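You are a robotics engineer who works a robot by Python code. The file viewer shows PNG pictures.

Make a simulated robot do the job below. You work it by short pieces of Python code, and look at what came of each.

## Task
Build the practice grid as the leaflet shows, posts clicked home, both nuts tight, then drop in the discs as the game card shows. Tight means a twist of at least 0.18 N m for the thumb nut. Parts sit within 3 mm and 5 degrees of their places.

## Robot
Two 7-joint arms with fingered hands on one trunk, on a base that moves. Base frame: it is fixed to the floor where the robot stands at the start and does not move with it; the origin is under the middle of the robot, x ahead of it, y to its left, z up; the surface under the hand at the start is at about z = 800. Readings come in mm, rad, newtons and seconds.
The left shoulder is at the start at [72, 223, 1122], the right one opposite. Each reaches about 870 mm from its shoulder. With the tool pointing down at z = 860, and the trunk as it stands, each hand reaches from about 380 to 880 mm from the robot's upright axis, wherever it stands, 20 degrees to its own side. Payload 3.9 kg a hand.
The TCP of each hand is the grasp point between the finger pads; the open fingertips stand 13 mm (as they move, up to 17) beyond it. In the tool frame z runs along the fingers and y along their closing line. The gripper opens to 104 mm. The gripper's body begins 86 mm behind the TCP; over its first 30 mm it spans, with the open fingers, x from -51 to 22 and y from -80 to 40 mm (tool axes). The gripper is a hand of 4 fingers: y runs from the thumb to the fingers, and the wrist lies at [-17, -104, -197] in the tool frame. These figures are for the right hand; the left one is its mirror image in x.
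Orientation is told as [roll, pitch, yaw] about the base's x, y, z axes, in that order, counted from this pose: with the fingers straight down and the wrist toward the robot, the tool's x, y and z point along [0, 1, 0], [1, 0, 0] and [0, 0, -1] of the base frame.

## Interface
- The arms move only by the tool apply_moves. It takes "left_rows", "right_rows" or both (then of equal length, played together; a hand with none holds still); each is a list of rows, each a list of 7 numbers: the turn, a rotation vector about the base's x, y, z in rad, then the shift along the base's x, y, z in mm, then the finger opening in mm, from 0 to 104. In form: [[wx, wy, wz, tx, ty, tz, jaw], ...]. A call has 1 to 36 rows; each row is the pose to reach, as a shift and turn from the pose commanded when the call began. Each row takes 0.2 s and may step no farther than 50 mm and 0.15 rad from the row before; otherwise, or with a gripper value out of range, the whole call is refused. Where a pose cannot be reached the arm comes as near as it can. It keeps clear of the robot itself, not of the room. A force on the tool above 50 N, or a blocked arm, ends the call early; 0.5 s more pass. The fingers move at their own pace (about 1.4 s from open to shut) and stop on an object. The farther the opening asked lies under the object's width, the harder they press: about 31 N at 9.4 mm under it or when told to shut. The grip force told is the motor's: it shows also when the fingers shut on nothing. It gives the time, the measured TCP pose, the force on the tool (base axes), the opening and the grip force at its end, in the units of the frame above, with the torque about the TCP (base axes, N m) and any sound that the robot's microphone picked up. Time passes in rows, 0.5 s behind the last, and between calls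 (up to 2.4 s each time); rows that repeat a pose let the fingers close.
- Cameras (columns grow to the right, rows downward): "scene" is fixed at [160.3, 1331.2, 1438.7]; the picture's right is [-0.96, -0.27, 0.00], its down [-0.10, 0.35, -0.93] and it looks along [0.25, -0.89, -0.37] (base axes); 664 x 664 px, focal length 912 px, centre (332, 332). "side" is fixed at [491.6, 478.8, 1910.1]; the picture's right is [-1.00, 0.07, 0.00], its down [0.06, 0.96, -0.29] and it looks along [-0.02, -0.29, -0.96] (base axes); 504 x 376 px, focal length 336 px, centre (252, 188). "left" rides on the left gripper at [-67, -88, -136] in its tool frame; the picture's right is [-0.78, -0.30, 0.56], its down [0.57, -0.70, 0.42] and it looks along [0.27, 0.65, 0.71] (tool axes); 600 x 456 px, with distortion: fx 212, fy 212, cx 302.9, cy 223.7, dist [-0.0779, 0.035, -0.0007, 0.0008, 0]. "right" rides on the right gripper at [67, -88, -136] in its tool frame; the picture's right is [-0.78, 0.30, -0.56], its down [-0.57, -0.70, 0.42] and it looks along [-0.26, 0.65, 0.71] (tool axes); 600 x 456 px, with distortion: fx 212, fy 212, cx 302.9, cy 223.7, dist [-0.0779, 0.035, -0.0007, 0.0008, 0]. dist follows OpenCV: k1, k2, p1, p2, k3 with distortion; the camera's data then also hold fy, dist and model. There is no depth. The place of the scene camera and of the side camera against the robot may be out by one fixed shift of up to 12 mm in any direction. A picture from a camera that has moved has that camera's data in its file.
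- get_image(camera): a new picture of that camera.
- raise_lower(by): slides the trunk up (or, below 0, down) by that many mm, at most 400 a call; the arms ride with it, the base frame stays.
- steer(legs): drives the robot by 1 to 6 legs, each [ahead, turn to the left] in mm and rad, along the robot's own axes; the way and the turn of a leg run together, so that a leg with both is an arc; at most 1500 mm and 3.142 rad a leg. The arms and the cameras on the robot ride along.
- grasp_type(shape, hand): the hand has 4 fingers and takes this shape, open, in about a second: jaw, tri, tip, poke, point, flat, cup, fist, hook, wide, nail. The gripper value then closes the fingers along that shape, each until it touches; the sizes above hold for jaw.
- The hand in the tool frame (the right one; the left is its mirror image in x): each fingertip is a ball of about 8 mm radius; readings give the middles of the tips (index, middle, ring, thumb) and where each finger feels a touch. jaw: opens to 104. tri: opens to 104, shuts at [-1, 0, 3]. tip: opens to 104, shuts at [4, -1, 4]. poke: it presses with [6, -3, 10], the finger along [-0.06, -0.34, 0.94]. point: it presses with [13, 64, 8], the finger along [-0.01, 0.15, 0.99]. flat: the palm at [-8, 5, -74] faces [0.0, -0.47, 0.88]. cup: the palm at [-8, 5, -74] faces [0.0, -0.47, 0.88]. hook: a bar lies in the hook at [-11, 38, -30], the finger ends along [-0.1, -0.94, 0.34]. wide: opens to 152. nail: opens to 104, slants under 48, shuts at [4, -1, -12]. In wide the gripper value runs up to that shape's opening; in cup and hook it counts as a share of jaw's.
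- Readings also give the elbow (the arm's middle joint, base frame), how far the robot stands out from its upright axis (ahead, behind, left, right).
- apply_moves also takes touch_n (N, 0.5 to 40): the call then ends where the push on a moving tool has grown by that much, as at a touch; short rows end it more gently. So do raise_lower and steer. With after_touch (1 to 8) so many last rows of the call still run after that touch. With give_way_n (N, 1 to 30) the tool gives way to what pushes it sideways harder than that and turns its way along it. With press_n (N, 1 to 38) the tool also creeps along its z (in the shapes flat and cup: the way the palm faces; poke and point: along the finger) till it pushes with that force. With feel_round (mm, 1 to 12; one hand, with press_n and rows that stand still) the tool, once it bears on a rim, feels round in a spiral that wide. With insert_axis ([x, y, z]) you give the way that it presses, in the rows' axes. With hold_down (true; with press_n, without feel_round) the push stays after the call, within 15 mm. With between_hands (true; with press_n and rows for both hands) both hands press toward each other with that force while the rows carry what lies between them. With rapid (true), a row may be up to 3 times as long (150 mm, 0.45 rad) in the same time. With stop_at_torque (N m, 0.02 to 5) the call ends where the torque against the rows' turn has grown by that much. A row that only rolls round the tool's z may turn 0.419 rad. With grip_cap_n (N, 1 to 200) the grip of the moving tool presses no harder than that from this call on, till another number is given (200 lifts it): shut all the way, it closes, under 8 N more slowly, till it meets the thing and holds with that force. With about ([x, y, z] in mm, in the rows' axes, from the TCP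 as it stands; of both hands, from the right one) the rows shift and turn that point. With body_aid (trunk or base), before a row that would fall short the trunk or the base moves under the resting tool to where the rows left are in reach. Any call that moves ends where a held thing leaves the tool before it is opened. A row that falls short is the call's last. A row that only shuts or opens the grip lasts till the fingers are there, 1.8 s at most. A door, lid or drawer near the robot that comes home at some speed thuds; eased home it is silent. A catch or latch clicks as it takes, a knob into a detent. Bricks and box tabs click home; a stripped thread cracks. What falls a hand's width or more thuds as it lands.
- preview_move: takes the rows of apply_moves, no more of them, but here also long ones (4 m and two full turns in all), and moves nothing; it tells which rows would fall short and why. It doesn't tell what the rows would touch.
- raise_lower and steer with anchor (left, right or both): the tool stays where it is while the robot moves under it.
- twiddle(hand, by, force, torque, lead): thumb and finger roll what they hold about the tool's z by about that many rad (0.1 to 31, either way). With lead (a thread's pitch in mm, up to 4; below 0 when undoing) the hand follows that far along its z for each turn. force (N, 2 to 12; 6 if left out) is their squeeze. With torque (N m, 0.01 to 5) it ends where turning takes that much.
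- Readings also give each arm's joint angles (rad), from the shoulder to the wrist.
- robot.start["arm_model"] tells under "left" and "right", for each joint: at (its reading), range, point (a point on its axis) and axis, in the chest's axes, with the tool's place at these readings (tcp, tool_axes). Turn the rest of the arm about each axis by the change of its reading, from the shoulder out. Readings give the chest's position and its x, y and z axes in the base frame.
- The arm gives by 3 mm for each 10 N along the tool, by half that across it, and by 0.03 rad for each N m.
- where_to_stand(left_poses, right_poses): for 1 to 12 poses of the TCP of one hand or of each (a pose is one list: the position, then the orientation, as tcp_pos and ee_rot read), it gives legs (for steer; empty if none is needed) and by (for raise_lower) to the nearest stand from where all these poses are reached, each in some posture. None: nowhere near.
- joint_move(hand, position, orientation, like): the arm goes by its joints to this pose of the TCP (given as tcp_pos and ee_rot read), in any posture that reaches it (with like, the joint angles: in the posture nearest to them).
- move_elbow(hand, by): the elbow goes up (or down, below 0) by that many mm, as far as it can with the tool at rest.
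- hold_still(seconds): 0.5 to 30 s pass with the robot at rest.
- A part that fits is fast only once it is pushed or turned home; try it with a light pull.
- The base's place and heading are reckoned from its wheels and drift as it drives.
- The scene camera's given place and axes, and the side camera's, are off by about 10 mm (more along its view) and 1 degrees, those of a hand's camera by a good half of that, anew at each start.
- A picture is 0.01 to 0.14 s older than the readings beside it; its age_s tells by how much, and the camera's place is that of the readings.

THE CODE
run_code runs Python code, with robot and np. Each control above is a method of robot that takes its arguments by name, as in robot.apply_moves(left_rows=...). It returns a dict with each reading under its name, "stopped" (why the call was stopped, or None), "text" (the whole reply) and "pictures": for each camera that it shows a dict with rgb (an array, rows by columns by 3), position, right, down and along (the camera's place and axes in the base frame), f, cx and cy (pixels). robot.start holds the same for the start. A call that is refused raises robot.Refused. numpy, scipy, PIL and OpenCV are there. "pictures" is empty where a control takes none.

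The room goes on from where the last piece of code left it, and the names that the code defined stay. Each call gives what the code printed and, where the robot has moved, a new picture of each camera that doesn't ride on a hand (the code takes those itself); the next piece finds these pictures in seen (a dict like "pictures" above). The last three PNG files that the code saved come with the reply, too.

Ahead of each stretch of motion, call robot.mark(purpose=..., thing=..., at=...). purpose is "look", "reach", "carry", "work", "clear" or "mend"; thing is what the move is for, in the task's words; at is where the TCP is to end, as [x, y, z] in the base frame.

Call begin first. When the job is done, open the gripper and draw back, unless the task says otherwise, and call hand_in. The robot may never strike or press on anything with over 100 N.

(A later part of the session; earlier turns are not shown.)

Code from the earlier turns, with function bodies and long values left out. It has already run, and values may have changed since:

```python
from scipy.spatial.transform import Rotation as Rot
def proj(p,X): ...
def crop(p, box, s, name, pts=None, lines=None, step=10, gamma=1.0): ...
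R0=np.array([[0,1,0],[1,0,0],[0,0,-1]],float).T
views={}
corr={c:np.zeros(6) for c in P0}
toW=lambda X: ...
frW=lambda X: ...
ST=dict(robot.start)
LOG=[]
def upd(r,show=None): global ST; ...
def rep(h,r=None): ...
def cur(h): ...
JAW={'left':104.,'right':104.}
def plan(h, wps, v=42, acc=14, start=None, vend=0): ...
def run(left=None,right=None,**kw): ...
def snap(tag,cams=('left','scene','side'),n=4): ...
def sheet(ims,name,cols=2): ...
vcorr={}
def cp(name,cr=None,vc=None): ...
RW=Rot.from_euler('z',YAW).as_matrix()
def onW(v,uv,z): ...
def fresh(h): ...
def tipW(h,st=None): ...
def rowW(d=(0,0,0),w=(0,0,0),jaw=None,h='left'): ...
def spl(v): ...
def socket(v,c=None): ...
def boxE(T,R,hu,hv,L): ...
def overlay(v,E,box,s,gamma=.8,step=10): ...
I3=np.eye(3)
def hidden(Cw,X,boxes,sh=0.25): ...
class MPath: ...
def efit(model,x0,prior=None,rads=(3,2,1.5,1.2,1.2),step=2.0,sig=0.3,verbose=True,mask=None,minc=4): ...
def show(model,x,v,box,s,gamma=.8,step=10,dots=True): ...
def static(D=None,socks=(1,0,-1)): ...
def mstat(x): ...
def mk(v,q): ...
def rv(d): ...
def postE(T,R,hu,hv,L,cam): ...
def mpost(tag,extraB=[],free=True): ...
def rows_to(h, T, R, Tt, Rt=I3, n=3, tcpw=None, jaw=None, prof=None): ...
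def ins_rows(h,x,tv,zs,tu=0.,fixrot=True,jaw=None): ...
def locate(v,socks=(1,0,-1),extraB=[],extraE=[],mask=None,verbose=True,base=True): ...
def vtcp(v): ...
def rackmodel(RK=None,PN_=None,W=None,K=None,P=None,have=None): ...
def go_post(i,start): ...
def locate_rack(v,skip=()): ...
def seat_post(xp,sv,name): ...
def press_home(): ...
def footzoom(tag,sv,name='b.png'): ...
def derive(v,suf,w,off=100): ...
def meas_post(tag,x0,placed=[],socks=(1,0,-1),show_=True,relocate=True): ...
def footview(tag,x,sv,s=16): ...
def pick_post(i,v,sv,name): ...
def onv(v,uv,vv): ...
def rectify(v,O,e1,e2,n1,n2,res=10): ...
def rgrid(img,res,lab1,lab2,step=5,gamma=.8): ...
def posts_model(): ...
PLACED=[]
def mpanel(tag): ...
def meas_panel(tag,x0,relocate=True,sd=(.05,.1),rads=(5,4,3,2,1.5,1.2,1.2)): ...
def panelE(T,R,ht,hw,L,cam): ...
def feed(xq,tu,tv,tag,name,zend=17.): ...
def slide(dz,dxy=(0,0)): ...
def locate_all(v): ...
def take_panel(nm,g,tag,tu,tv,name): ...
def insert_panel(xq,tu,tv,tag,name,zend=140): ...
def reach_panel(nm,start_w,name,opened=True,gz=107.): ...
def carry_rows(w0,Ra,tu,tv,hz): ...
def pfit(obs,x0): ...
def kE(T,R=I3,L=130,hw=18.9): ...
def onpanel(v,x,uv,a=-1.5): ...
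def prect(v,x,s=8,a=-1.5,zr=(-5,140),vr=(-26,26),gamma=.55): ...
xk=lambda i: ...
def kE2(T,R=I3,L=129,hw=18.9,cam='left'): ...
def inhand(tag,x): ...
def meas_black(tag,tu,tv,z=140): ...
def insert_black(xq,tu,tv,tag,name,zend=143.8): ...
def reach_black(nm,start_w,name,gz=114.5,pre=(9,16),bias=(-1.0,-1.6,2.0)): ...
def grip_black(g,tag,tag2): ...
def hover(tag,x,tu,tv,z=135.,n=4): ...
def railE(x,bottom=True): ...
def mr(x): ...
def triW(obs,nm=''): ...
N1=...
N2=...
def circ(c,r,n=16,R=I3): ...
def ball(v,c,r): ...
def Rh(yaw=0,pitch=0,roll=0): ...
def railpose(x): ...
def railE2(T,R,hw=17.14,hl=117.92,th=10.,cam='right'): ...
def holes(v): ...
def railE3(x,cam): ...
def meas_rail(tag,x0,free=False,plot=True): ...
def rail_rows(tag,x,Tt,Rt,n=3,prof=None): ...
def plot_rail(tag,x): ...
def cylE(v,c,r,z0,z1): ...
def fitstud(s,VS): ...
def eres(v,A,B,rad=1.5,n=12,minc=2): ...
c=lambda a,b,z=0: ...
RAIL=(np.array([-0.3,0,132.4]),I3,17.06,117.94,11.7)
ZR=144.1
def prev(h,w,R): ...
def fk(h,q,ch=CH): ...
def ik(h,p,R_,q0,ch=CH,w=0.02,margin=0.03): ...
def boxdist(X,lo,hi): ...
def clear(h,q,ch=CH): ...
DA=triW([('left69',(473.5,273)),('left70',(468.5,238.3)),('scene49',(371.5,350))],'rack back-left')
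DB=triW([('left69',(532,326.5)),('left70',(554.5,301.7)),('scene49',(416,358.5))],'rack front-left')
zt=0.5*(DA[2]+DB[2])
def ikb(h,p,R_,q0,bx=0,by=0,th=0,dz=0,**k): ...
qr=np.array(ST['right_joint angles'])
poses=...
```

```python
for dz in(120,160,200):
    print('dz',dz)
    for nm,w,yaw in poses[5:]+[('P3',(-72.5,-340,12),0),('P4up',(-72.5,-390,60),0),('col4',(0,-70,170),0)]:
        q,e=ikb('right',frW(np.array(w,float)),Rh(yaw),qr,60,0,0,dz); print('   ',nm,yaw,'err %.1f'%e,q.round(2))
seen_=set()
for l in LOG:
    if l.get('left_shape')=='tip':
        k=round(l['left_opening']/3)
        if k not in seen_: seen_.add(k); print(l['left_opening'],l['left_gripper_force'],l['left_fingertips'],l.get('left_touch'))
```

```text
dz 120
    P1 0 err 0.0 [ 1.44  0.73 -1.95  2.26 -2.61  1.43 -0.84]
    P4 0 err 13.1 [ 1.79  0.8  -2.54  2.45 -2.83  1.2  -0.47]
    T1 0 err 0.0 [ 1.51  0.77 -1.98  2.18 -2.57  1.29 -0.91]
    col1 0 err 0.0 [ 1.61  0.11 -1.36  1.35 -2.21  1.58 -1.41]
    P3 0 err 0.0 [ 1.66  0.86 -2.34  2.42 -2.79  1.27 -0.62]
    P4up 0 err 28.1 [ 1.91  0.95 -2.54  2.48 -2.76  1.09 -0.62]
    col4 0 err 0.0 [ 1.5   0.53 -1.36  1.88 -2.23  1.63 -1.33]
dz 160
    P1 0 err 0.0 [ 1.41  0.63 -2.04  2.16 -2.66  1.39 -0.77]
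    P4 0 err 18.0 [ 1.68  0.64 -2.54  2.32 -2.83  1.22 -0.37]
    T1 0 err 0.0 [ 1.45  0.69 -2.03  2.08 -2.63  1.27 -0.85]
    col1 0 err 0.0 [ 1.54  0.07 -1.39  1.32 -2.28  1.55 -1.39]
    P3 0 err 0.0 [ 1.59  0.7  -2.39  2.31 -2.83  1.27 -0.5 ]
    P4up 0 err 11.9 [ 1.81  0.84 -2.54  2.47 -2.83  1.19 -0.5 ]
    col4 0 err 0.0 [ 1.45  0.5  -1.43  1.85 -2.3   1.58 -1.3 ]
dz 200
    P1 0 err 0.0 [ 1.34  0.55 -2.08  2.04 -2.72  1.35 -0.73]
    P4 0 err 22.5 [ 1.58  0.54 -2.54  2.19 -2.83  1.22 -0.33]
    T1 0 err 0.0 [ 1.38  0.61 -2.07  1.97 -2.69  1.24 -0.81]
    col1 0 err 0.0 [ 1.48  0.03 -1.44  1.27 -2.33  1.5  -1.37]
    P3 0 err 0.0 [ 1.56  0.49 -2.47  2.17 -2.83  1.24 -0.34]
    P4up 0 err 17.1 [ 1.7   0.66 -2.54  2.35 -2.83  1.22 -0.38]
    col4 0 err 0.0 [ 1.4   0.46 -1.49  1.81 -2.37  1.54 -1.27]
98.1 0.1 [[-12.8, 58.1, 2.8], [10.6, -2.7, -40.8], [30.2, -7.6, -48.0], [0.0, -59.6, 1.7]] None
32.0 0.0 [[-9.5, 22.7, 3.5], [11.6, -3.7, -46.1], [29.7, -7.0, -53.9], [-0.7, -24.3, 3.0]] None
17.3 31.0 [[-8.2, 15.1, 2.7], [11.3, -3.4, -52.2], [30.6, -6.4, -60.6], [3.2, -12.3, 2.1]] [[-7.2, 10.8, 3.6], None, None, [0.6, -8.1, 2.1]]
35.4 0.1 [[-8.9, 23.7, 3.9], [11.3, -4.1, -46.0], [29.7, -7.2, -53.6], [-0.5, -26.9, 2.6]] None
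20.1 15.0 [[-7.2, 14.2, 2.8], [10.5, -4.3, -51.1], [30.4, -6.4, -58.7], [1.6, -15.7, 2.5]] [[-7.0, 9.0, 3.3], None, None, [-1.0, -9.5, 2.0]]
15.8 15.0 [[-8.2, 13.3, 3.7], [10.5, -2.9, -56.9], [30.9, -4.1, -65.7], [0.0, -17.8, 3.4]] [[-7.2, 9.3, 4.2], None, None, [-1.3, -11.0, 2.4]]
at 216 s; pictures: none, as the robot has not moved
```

```python
w0=np.array([-1.2,-6.6,145.5]); pre=[rowW(jaw=39,h='right'),rowW((0,0,1),jaw=48,h='right')]; JAW['right']=48.
br=plan('right',[dict(p=frW(w0+[0,0,50]),r=25,v=24),dict(p=frW((90,-120,195)),r=60),dict(p=frW((175,-200,135)),R=Rh(4,-1.8,-5))],v=42,acc=11,start=(frW(w0),cur('right')[1]))
bl=plan('left',[dict(p=frW((-66,231,154)),R=Rh(-50,-8))],v=18,acc=6,start=cur('left'))
Rr_=pre+br; L=[[0,0,0,0,0,0,JAW['left']]]*3+bl
n=max(len(L),len(Rr_)); L+= [L[-1]]*(n-len(L)); Rr_+=[Rr_[-1]]*(n-len(Rr_))
pv=robot.preview_move(left_rows=L,right_rows=Rr_); print(n,pv['text'][:300])
if 'every row is in reach' in pv['text']:
    robot.mark(purpose='clear',thing='grey top rail',at=frW((175,-200,135)).tolist())
    r=run(left=L,right=Rr_); print(r['right_joint angles'],r['left_joint angles'])
```

```text
14 every row is in reach
left fingertips at the last pose, as now bent (base frame): [[492.0, 356.0, 975.0], [509.0, 366.0, 975.0], [505.0, 411.0, 1028.0], [473.0, 405.0, 969.0]]
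right fingertips at the last pose, as now bent (base frame): [[678.0, -77.0, 949.0], [676.0, -97.0, 952.0], [646.0, -107.0, 
t 220.7 stopped: None | left W [-66.9 231.1 152. ] rot [  0.23  -8.02 -50.01] F [ 0.4 -0.3  0. ] T [-0.    0.02 -0.05] open 35.7 grip 0.1
   tips [[-8.7, 25.7, 4.1], [11.8, 25.8, 3.4], [30.5, -6.8, -54.1], [-0.5, -26.0, 3.0]] {"left joints allow a turn about the tool's z of": [2.269, -3.665], "right joints allow a turn about the tool's z of": [1.745, -0.524]}
t 220.7 stopped: None | right W [ 175.2 -200.9  131.8] rot [-5.04 -1.83  3.62] F [-0.5 -0.1 -0.3] T [ 0.   -0.01 -0.03] open 47.3 grip 0.0
   tips [[9.8, 31.1, 2.9], [-10.9, 31.8, 4.1], [-30.3, -6.8, -53.4], [-0.1, -33.1, 3.6]] {"left joints allow a turn about the tool's z of": [2.269, -3.665], "right joints allow a turn about the tool's z of": [1.745, -0.524]}
[1.464, 0.883, -1.223, 1.487, -2.121, 1.325, -2.1] [-0.726, 1.874, 0.702, 1.792, 2.527, -1.0, -1.059]
at 221 s; pictures: scene, side
```

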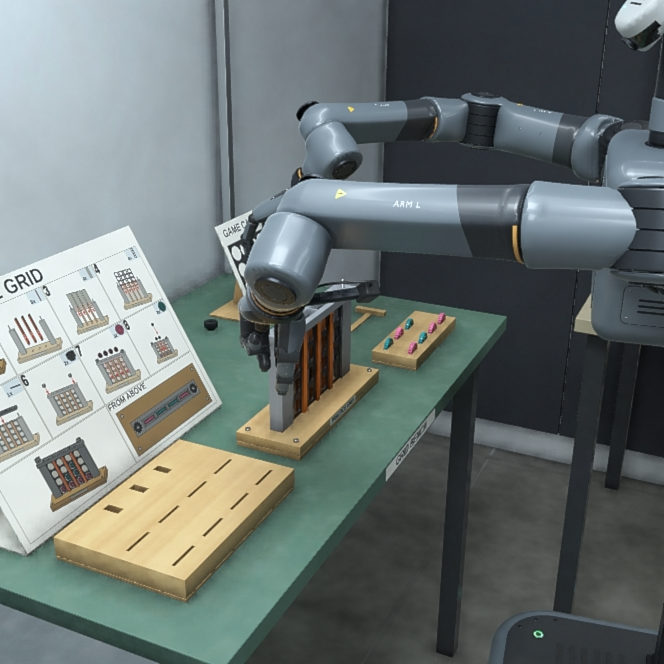

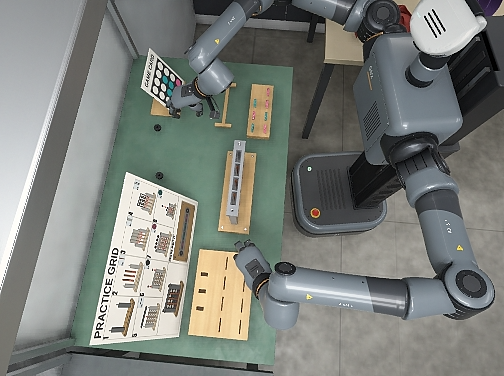

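```python
robot.mark(purpose='reach',thing='first thumb nut',at=frW(N2+[0,-4,-2]).tolist())
r=upd(robot.grasp_type(shape='tip',hand='right'),'right'); JAW['right']=float(min(104,r['right_opening']))
r=upd(robot.steer(legs=[[60,0]])); rep('right',r); rep('left',r); print(r['robot x, y, heading'],r['chest position'])
PLACED.append(RAIL)
snap('82',('left','right','scene','side'))
def locate_big(v,extraB=[],st=4.,sr=.006):
    E2,B2=posts_model(); ER=railE2(np.array([-0.3,0,ZR]),I3)+[((s*17.06-.3,-115,ZR),(s*17.06-.3,0,ZR)) for s in(1,-1)]
    def m(x):
        E,BX=static(socks=()); return {v:cp(v,None,{v:x})},[(v,A,B) for A,B in E+E2+ER],BX+B2+PLACED+extraB
    best=None
    for t0 in [(0,0,0),(3,0,0),(-3,0,0),(0,3,0),(0,-3,0)]:
        x=efit(m,np.r_[0,0,0,t0],prior=lambda x:x/([.001]*3+[st]*3),rads=(5,4,3),sig=1.0,verbose=False)
        x=efit(m,x,prior=lambda x:x/([sr/2]*3+[st]*3),rads=(2,1.5,1.2),verbose=False)
        d=efit.last[1][v]; sc=np.exp(-0.5*(d/0.25)**2).sum()
        if best is None or sc>best[0]+1: best=(sc,x,len(d),np.median(np.abs(d)))
    vcorr[v]=best[1]; h=views[v]['cam']
    print(v,'score %.0f of %d, mad %.2f'%(best[0],best[2],best[3]),'corr',best[1]*[1000,1000,1000,1,1,1],'tcp',toW(vtcp(v)[0]),'minus reading',toW(vtcp(v)[0])-toW(views[v]['st'][h+'_tcp_pos']))
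    return m,best[1]
ml,xl=locate_big('left82')
sheet([show(ml,xl,'left82',(200,0,520,260),3,step=20),crop(cp('right82'),(0,0,500,400),2,None,step=20,gamma=.8)],'a82.png')
```

```text
t 221.6 stopped: None | right W [ 175.4 -200.8  131.5] rot [-4.98 -1.95  3.74] F [ 0.7  0.3 -0.1] T [-0.01  0.01 -0.05] open 97.5 grip 0.1
   tips [[11.7, 58.1, 2.4], [-11.3, -3.1, -44.1], [-30.3, -6.8, -53.4], [0.3, -58.9, 2.2]] {}
t 223.2 stopped: None | right W [ 233.6 -189.3  131.1] rot [-4.98 -1.95  3.74] F [-0.2 -0.3  0.3] T [ 0.01 -0.05 -0.01] open 103.6 grip 0.1
   tips [[11.7, 58.1, 2.4], [-11.2, -3.9, -45.8], [-30.3, -6.8, -53.4], [0.1, -59.7, 0.6]] {}
t 223.2 stopped: None | left W [ -8.9 241.5 153.3] rot [  0.11  -8.08 -49.84] F [ 0.3 -0.4  0.7] T [ 0.   -0.02  0.02] open 35.7 grip 0.1
   tips [[-8.7, 25.7, 4.1], [11.8, 25.8, 3.4], [30.5, -6.8, -54.1], [-0.5, -26.0, 3.0]] {}
[61.6, -1.6, 0.004] [60.4, -0.3, 1124.1]
left82 score 453 of 565, mad 0.11 corr [-1.28 -1.    2.79  0.26  1.21  0.72] tcp [ -9.16 242.03 153.44] minus reading [-0.31  0.51  0.14]
at 223 s; pictures: scene, side, a82.png
```

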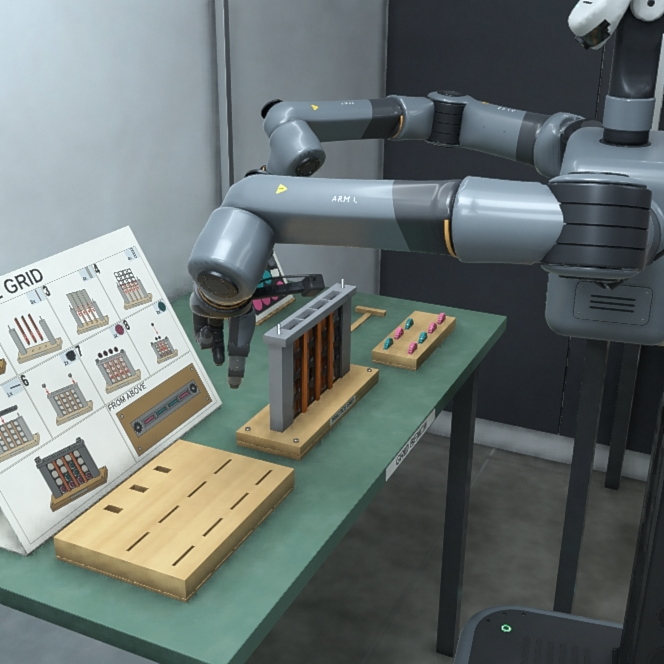

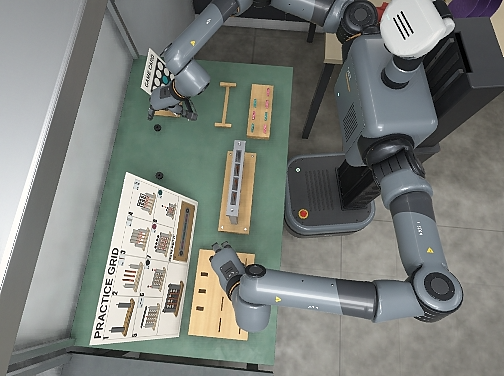

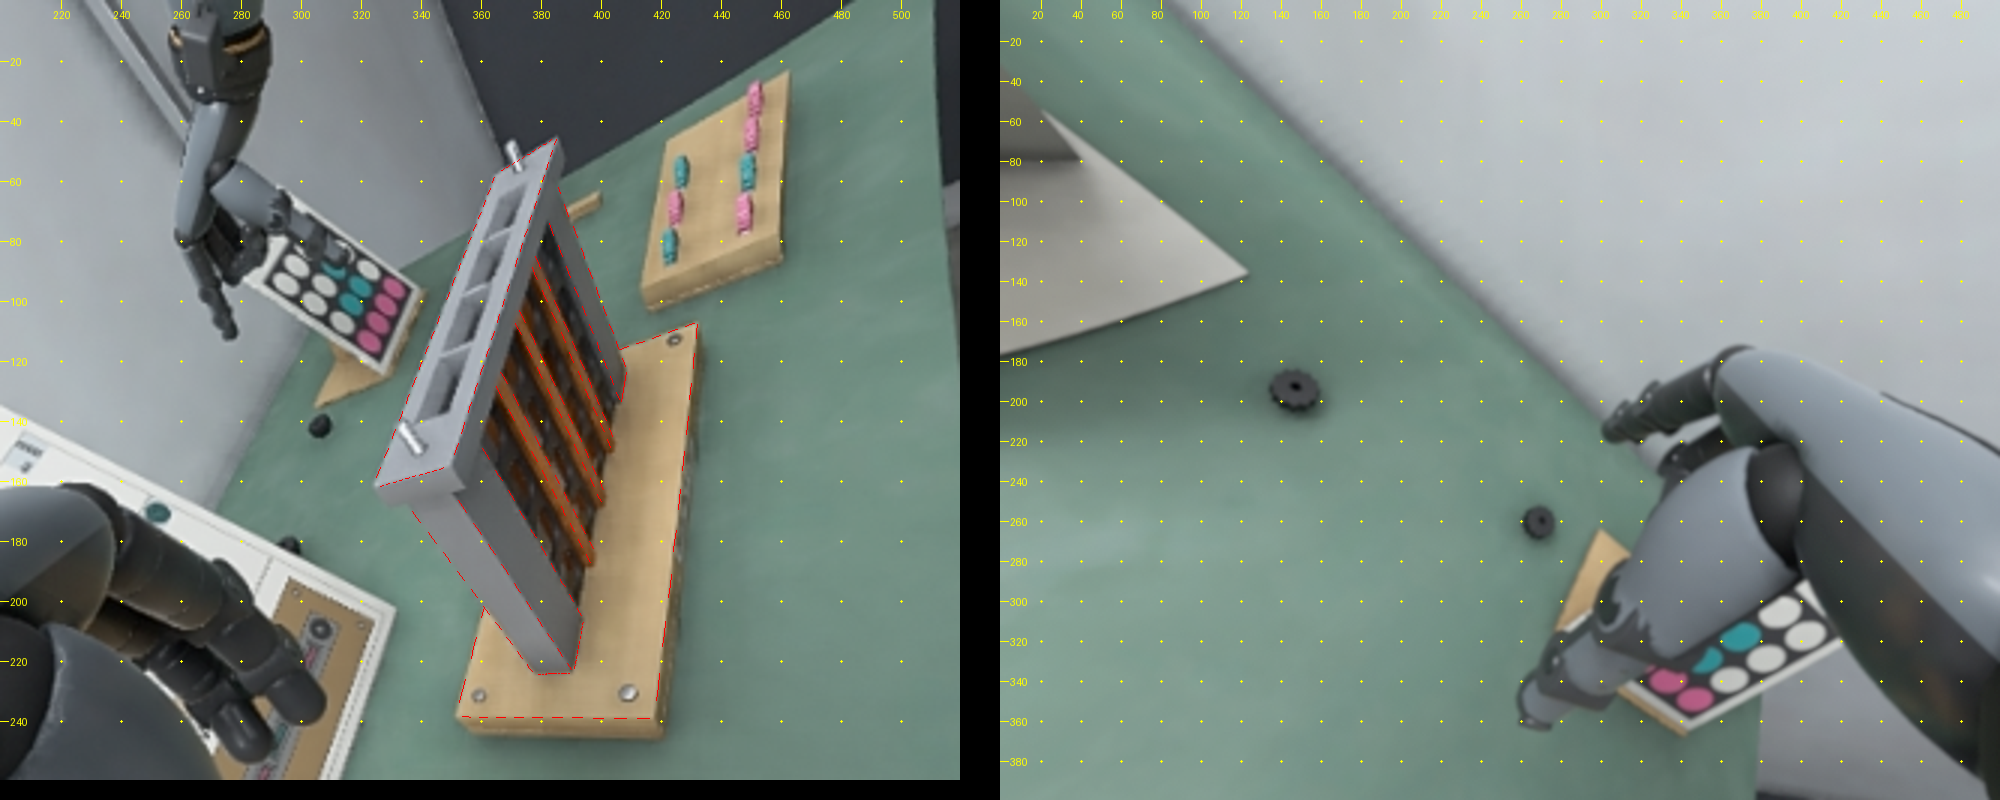

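```python
rv_=[k for k in vcorr if k.startswith('right')]; mean=np.mean([vcorr[k] for k in rv_ if int(k[5:])>=74],0); print(rv_,mean*[1000,1000,1000,1,1,1])
corr['right']=corr['right']+mean
for k in rv_: vcorr[k]=vcorr[k]-mean
def nutE(v,T,R=I3,r=12,h=9.5,rc=7,H=15.8):
    return circ(T,r,20,R)+circ(T,2.6,8,R)+circ(T-R[:,2]*h,r,20,R)+circ(T-R[:,2]*H,rc,12,R)
ims=[]
for v,N in(('right82',N1),('right82',N2),('left82',N2),('scene49',N2)):
    q=proj(cp(v),frW(N))[0].round(); w=18 if v[0]=='r' else 9
    for E in ([],nutE(v,N)): ims.append(overlay(v,E,(q[0]-w,q[1]-w+2,q[0]+w,q[1]+w+2),432//(2*w),gamma=.5,step=5))
sheet(ims,'n82.png',cols=4)
print(onW('right82',(147.3,192.2),-6),onW('right82',(270.3,259.6),-6))
```

```text
['right0', 'right1', 'right74', 'right75', 'right76', 'right77', 'right78', 'right79', 'right80', 'right81'] [-1.69 -3.39 -0.42 -1.18 -0.01 -1.18]
[273.17 -31.24  -6.  ] [ 311.18 -210.16   -6.  ]
at 223 s; pictures: n82.png
```

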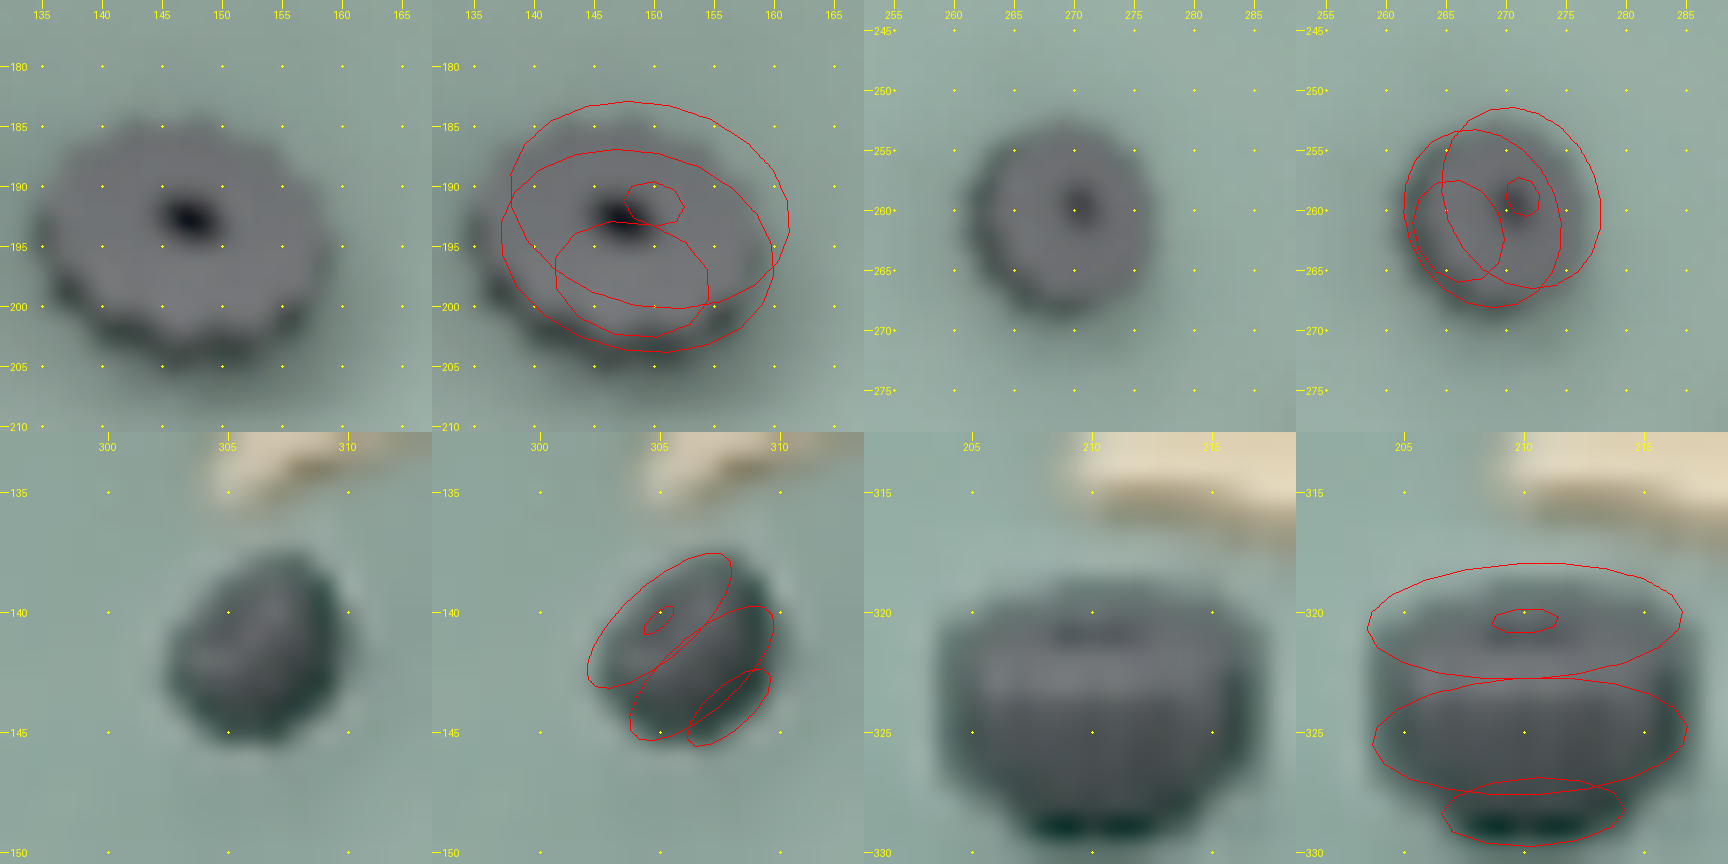

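```python
MID=np.array([4.2,-0.5,3.1])
N2=np.array([312.2,-210.7,-6.6]); N1=np.array([274.8,-31.8,-6.6])
Rn=Rh(4,-1.8,-5)
def tcp_for(w,R,mid=MID): return toW(frW(np.array(w,float))-R@mid)
h2=tcp_for(N2+[0,0.5,3.5],Rn); print(h2)
br=plan('right',[dict(p=frW(h2+[-10,14,62]),r=35,R=Rn,jaw=44),dict(p=frW(h2+[0,2,16]),r=10,jaw=38,v=20),dict(p=frW(h2),v=8)],v=28,acc=9,start=cur('right'))
pv=robot.preview_move(right_rows=br); print(len(br),pv['text'][:300])
r=run(right=br+[br[-1]]*2); print(r['right_joint angles'])
snap('83',('left','right','side')); vcorr['left83']=vcorr['left82']
tp=tipW('right'); print(tp)
sheet([overlay('right83',nutE('right83',N2)+sum([ball('right83',t,8) for t in tp[[0,3]]],[]),(240,190,370,330),7,gamma=.55),overlay('left83',sum([ball('left83',t,8) for t in tp[[0,3]]],[]),(250,60,350,170),9,gamma=.6)],'n83.png')
```

```text
[ 312.87 -214.08    0.37]
11 every row is in reach
right fingertips at the last pose, as now bent (base frame): [[847.0, -113.0, 820.0], [782.0, -126.0, 869.0], [777.0, -143.0, 878.0], [728.0, -114.0, 819.0]]
t 225.8 stopped: None | right W [ 314.3 -214.3    0.1] rot [-5.27 -1.55  4.25] F [-0.3  0.9  0.2] T [-0.    0.02 -0.02] open 39.6 grip 0.1
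   tips [[9.2, 25.8, 3.4], [-11.2, -3.9, -45.8], [-30.3, -6.8, -53.4], [0.4, -27.6, 3.5]] {'left_mean force': [-0.06, 0.26, -0.04], 'right_mean force': [0.11, -0.01, -0.37], "right joints allow a turn about the tool's z of": [1.047, -0.349]}
[1.307, 0.696, -1.299, 1.065, -2.199, 1.0, -2.248]
[[ 339.48 -203.54   -3.43]
 [ 309.68 -221.59   46.61]
 [ 307.89 -240.09   55.85]
 [ 286.88 -216.24   -4.17]]
at 226 s; pictures: scene, side, n83.png
```

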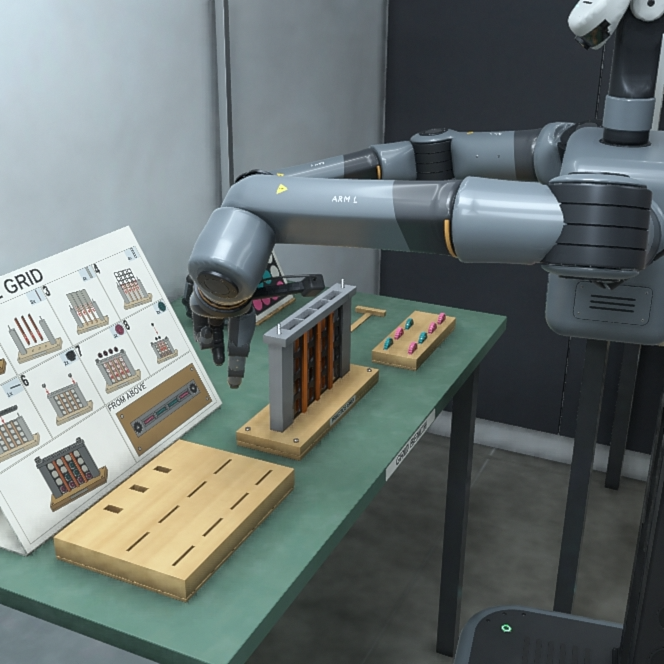

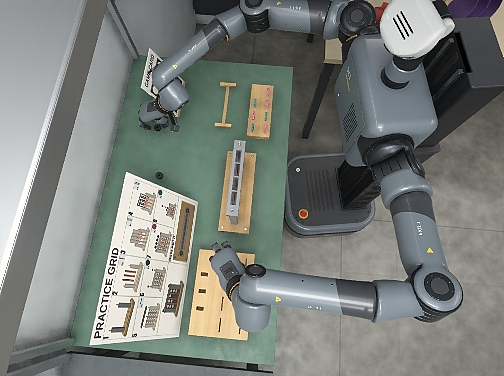

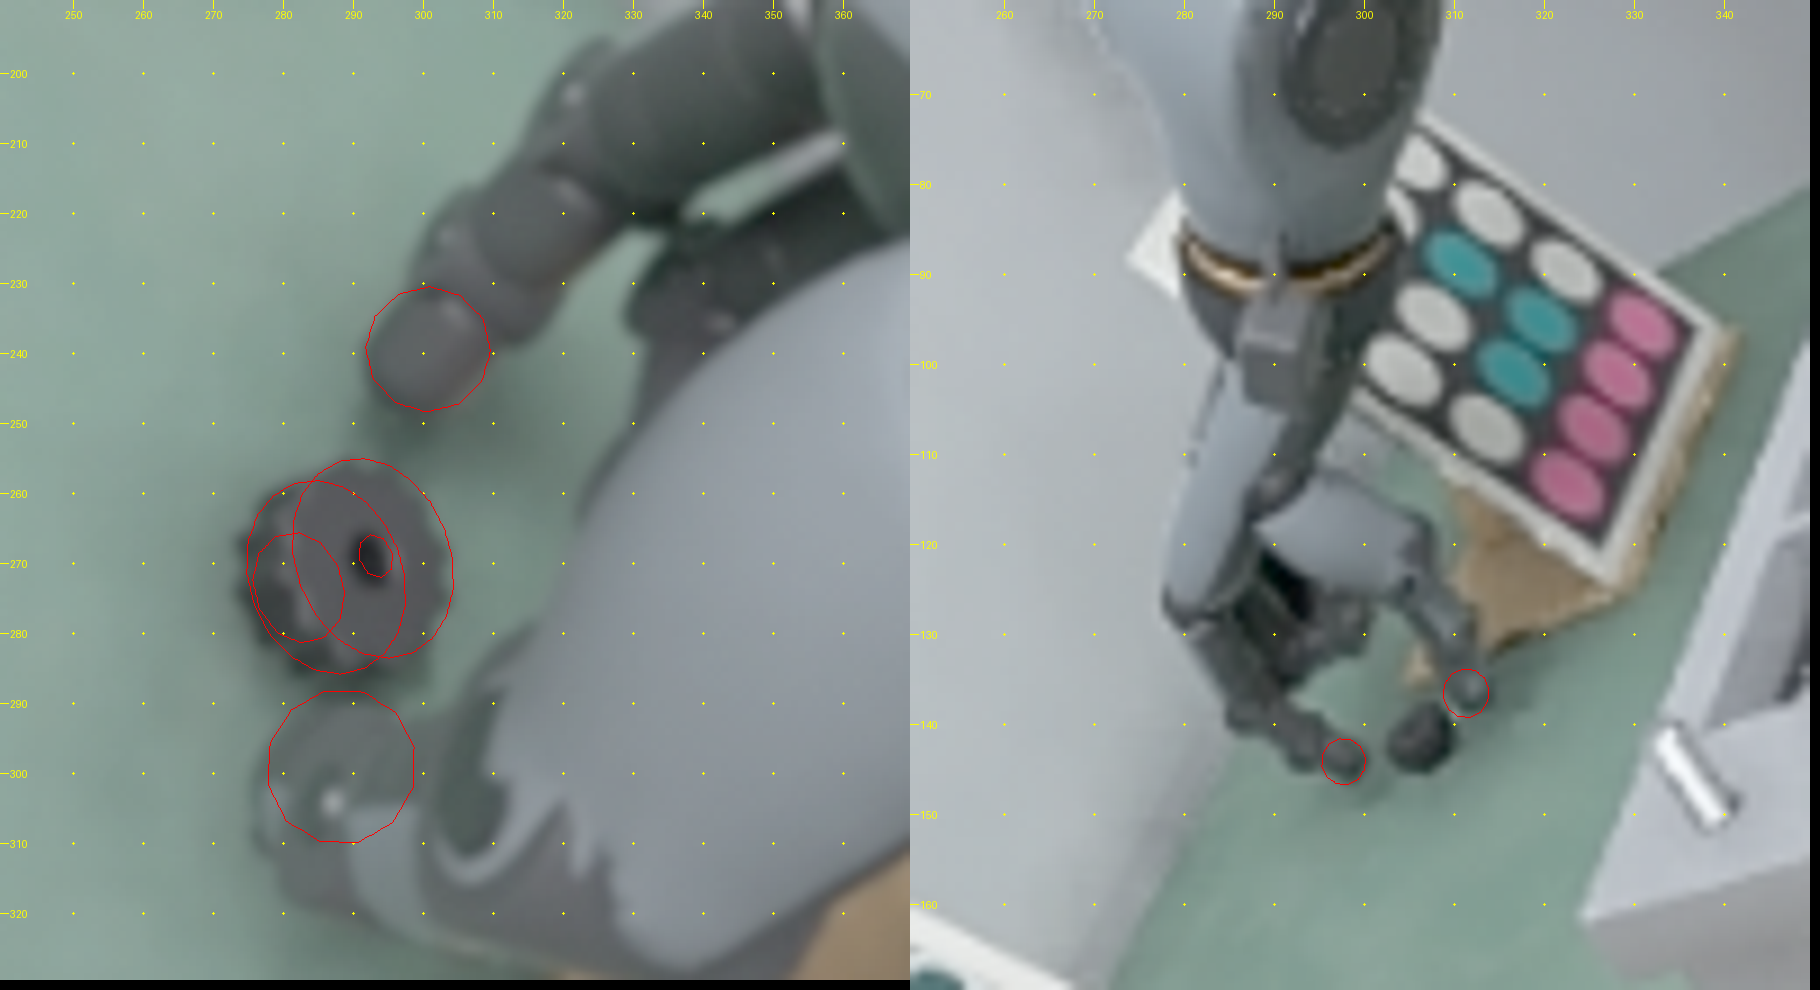

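```python
d=np.array([-1.6,-0.7,-7.2])
rows=[rowW(d*[.6,.6,.45],jaw=36,h='right'),rowW(d*[1,1,.85],jaw=33,h='right'),rowW(d,jaw=31,h='right'),rowW(d,jaw=0,h='right')]
r=run(right=rows,grip_cap_n=8)
snap('84',('left','right')); vcorr['left84']=vcorr['left82']
tp=tipW('right'); print(tp); p,R_=cur('right'); print([toW(p+R_@np.array(t)).round(1).tolist() for t in r.get('right_touch',[]) if t])
sheet([overlay('right84',nutE('right84',N2)+sum([ball('right84',t,8) for t in tp[[0,3]]],[]),(250,220,340,320),9,gamma=.55),crop(cp('right84'),(250,220,340,320),9,None,gamma=.5)],'n84.png')
```

```text
t 227.6 stopped: None | right W [ 311.4 -214.8   -5.6] rot [-5.27 -1.55  4.25] F [ 0.1 -0.7  0.2] T [0.02 0.01 0.01] open 21.6 grip 8.5
   tips [[8.2, 17.6, 2.9], [-10.8, -3.8, -50.0], [-30.3, -7.0, -57.6], [-0.7, -19.7, 3.5]] {'right_touch': [[7.8, 13.3, 3.4], None, None, [1.6, -12.8, 2.6]], "right joints allow a turn about the tool's z of": [1.047, -0.349]}
[[ 328.5  -205.57   -8.76]
 [ 306.75 -221.28   45.06]
 [ 304.69 -240.21   54.33]
 [ 291.97 -217.22   -9.55]]
[[324.3, -206.3, -9.3], [298.7, -214.3, -8.7]]
at 228 s; pictures: scene, side, n84.png
```

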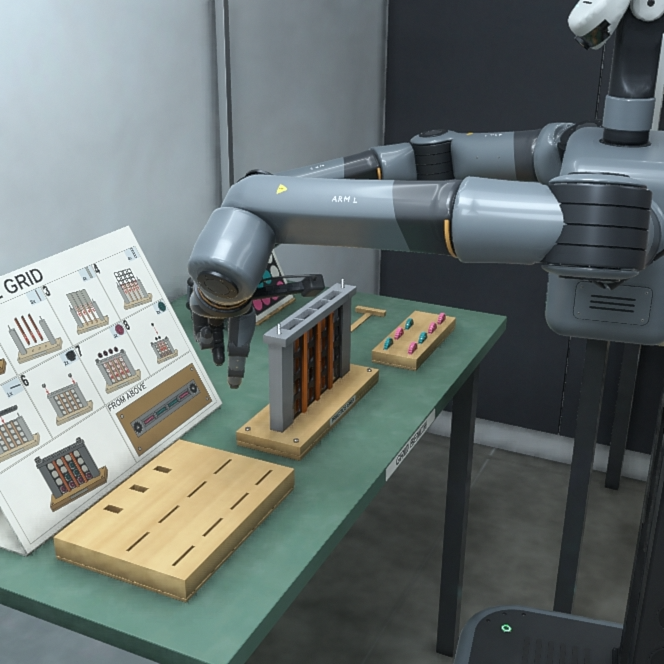

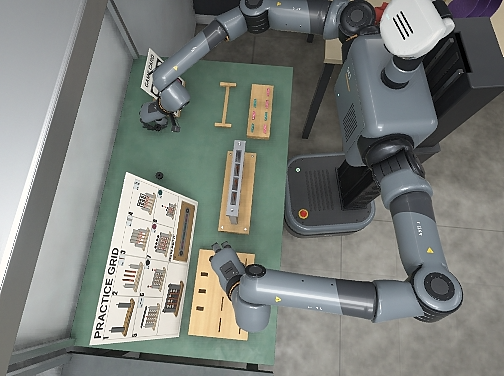

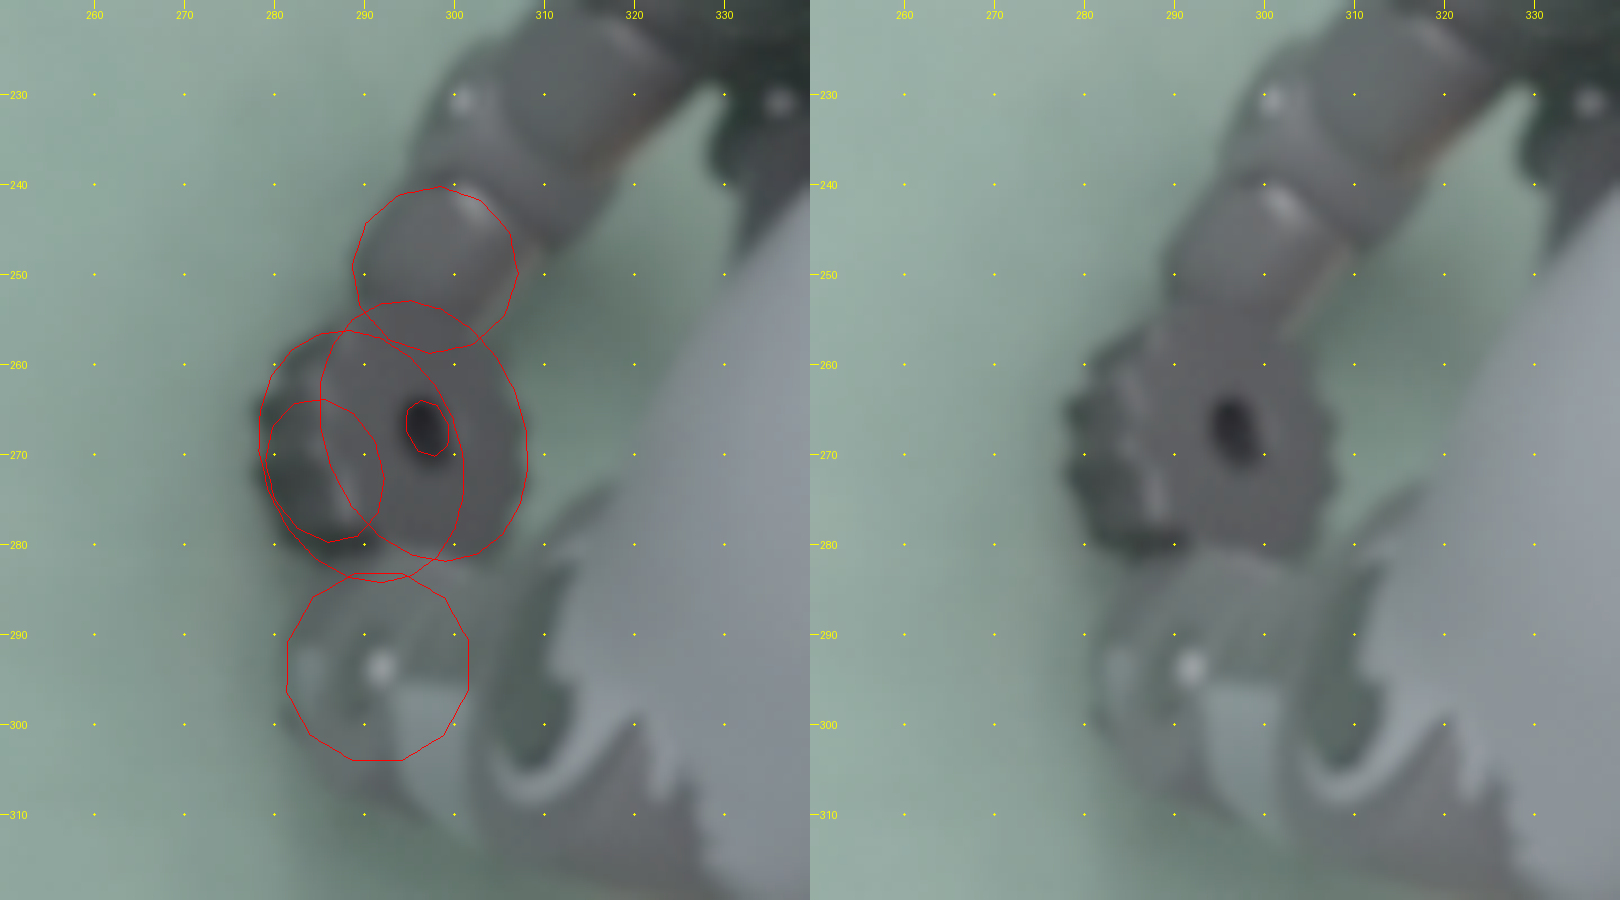

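```python
def nut_in_tool(v,uv,ztop=-6.7):
    a,Ra=vtcp(v); T=frW(onW(v,uv,ztop)); return Ra.T@(T-a),Ra.T@np.array([0,0,1.])
NT,NA=nut_in_tool('right84',(296.8,267.4)); print(NT,NA)
STUD={-1:np.array([-0.3,-103.6,158.4]),1:np.array([-0.25,103.5,158.4])}; NH=15.0
def nut_pose(stud,gap,yaw,Rgrasp):
    y0=np.degrees(Rot.from_matrix(RW.T@Rgrasp@R0.T).as_euler('xyz'))[2]
    R=RW@rv([0,0,yaw-y0])@RW.T@Rgrasp; return toW(frW(stud+[0,0,gap+NH])-R@NT),R
w0=toW(cur('right')[0]); Rg=cur('right')[1]
e,Re=nut_pose(STUD[-1],8,35,Rg); print(e)
br=plan('right',[dict(p=frW(w0+[-2,4,40]),r=15,v=18),dict(p=frW((240,-175,175)),r=70),dict(p=frW(e+[45,-10,30]),R=Re,r=35),dict(p=frW(e+[0,0,10]),r=8,v=22),dict(p=frW(e),v=7)],v=42,acc=10,start=cur('right'))
pv=robot.preview_move(right_rows=br+[[*(Rot.from_rotvec([0,0,-0.9])*Rot.from_rotvec(br[-1][:3])).as_rotvec(),*br[-1][3:]]]); print(len(br),pv['text'][:300])
if 'every row is in reach' in pv['text']:
    robot.mark(purpose='carry',thing='first thumb nut',at=frW(e-[0,0,8]).tolist())
    r=run(right=br+[br[-1]]*3); print(r['right_joint angles'])
    snap('85',('left','right','scene'),n=6)
    sheet([crop(cp('right85'),(250,220,340,320),7,None,gamma=.55),crop(cp('left85'),(345,10,400,70),12,None,gamma=.55,step=5),crop(cp('scene85'),(315,245,370,305),12,None,gamma=.55,step=5)],'n85.png',cols=3)
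    crop(cp('right85'),(0,0,600,456),2,'m85.png',gamma=.8,step=0)
```

```text
[3.8  0.42 0.81] [-0.09  0.03 -1.  ]
[   1.46 -106.89  182.55]
18 every row is in reach
right fingertips at the last pose, as now bent (base frame): [[517.0, 37.0, 999.0], [491.0, 34.0, 1054.0], [479.0, 19.0, 1063.0], [480.0, 45.0, 999.0]]
t 232.0 stopped: None | right W [   3.2 -105.5  179. ] rot [-5.16 -1.78 34.56] F [-0.4 -0.2 -0.3] T [ 0.03 -0.02  0.01] open 22.6 grip 8.0
   tips [[8.2, 17.6, 2.9], [-10.8, -1.7, -57.4], [-30.0, -4.7, -64.8], [-0.4, -19.4, 2.3]] {'left_mean force': [-0.03, -0.14, -0.08], 'right_mean force': [0.21, 0.21, -0.29], 'right_touch': [[6.6, 12.2, 3.7], None, None, [1.6, -13.3, 1.9]], "right joints allow a turn about the tool's z of": [5.76, -0.698]}
[1.557, 0.908, -1.119, 2.091, -1.976, 1.414, -2.059]
at 232 s; pictures: scene, side, n85.png, m85.png
```

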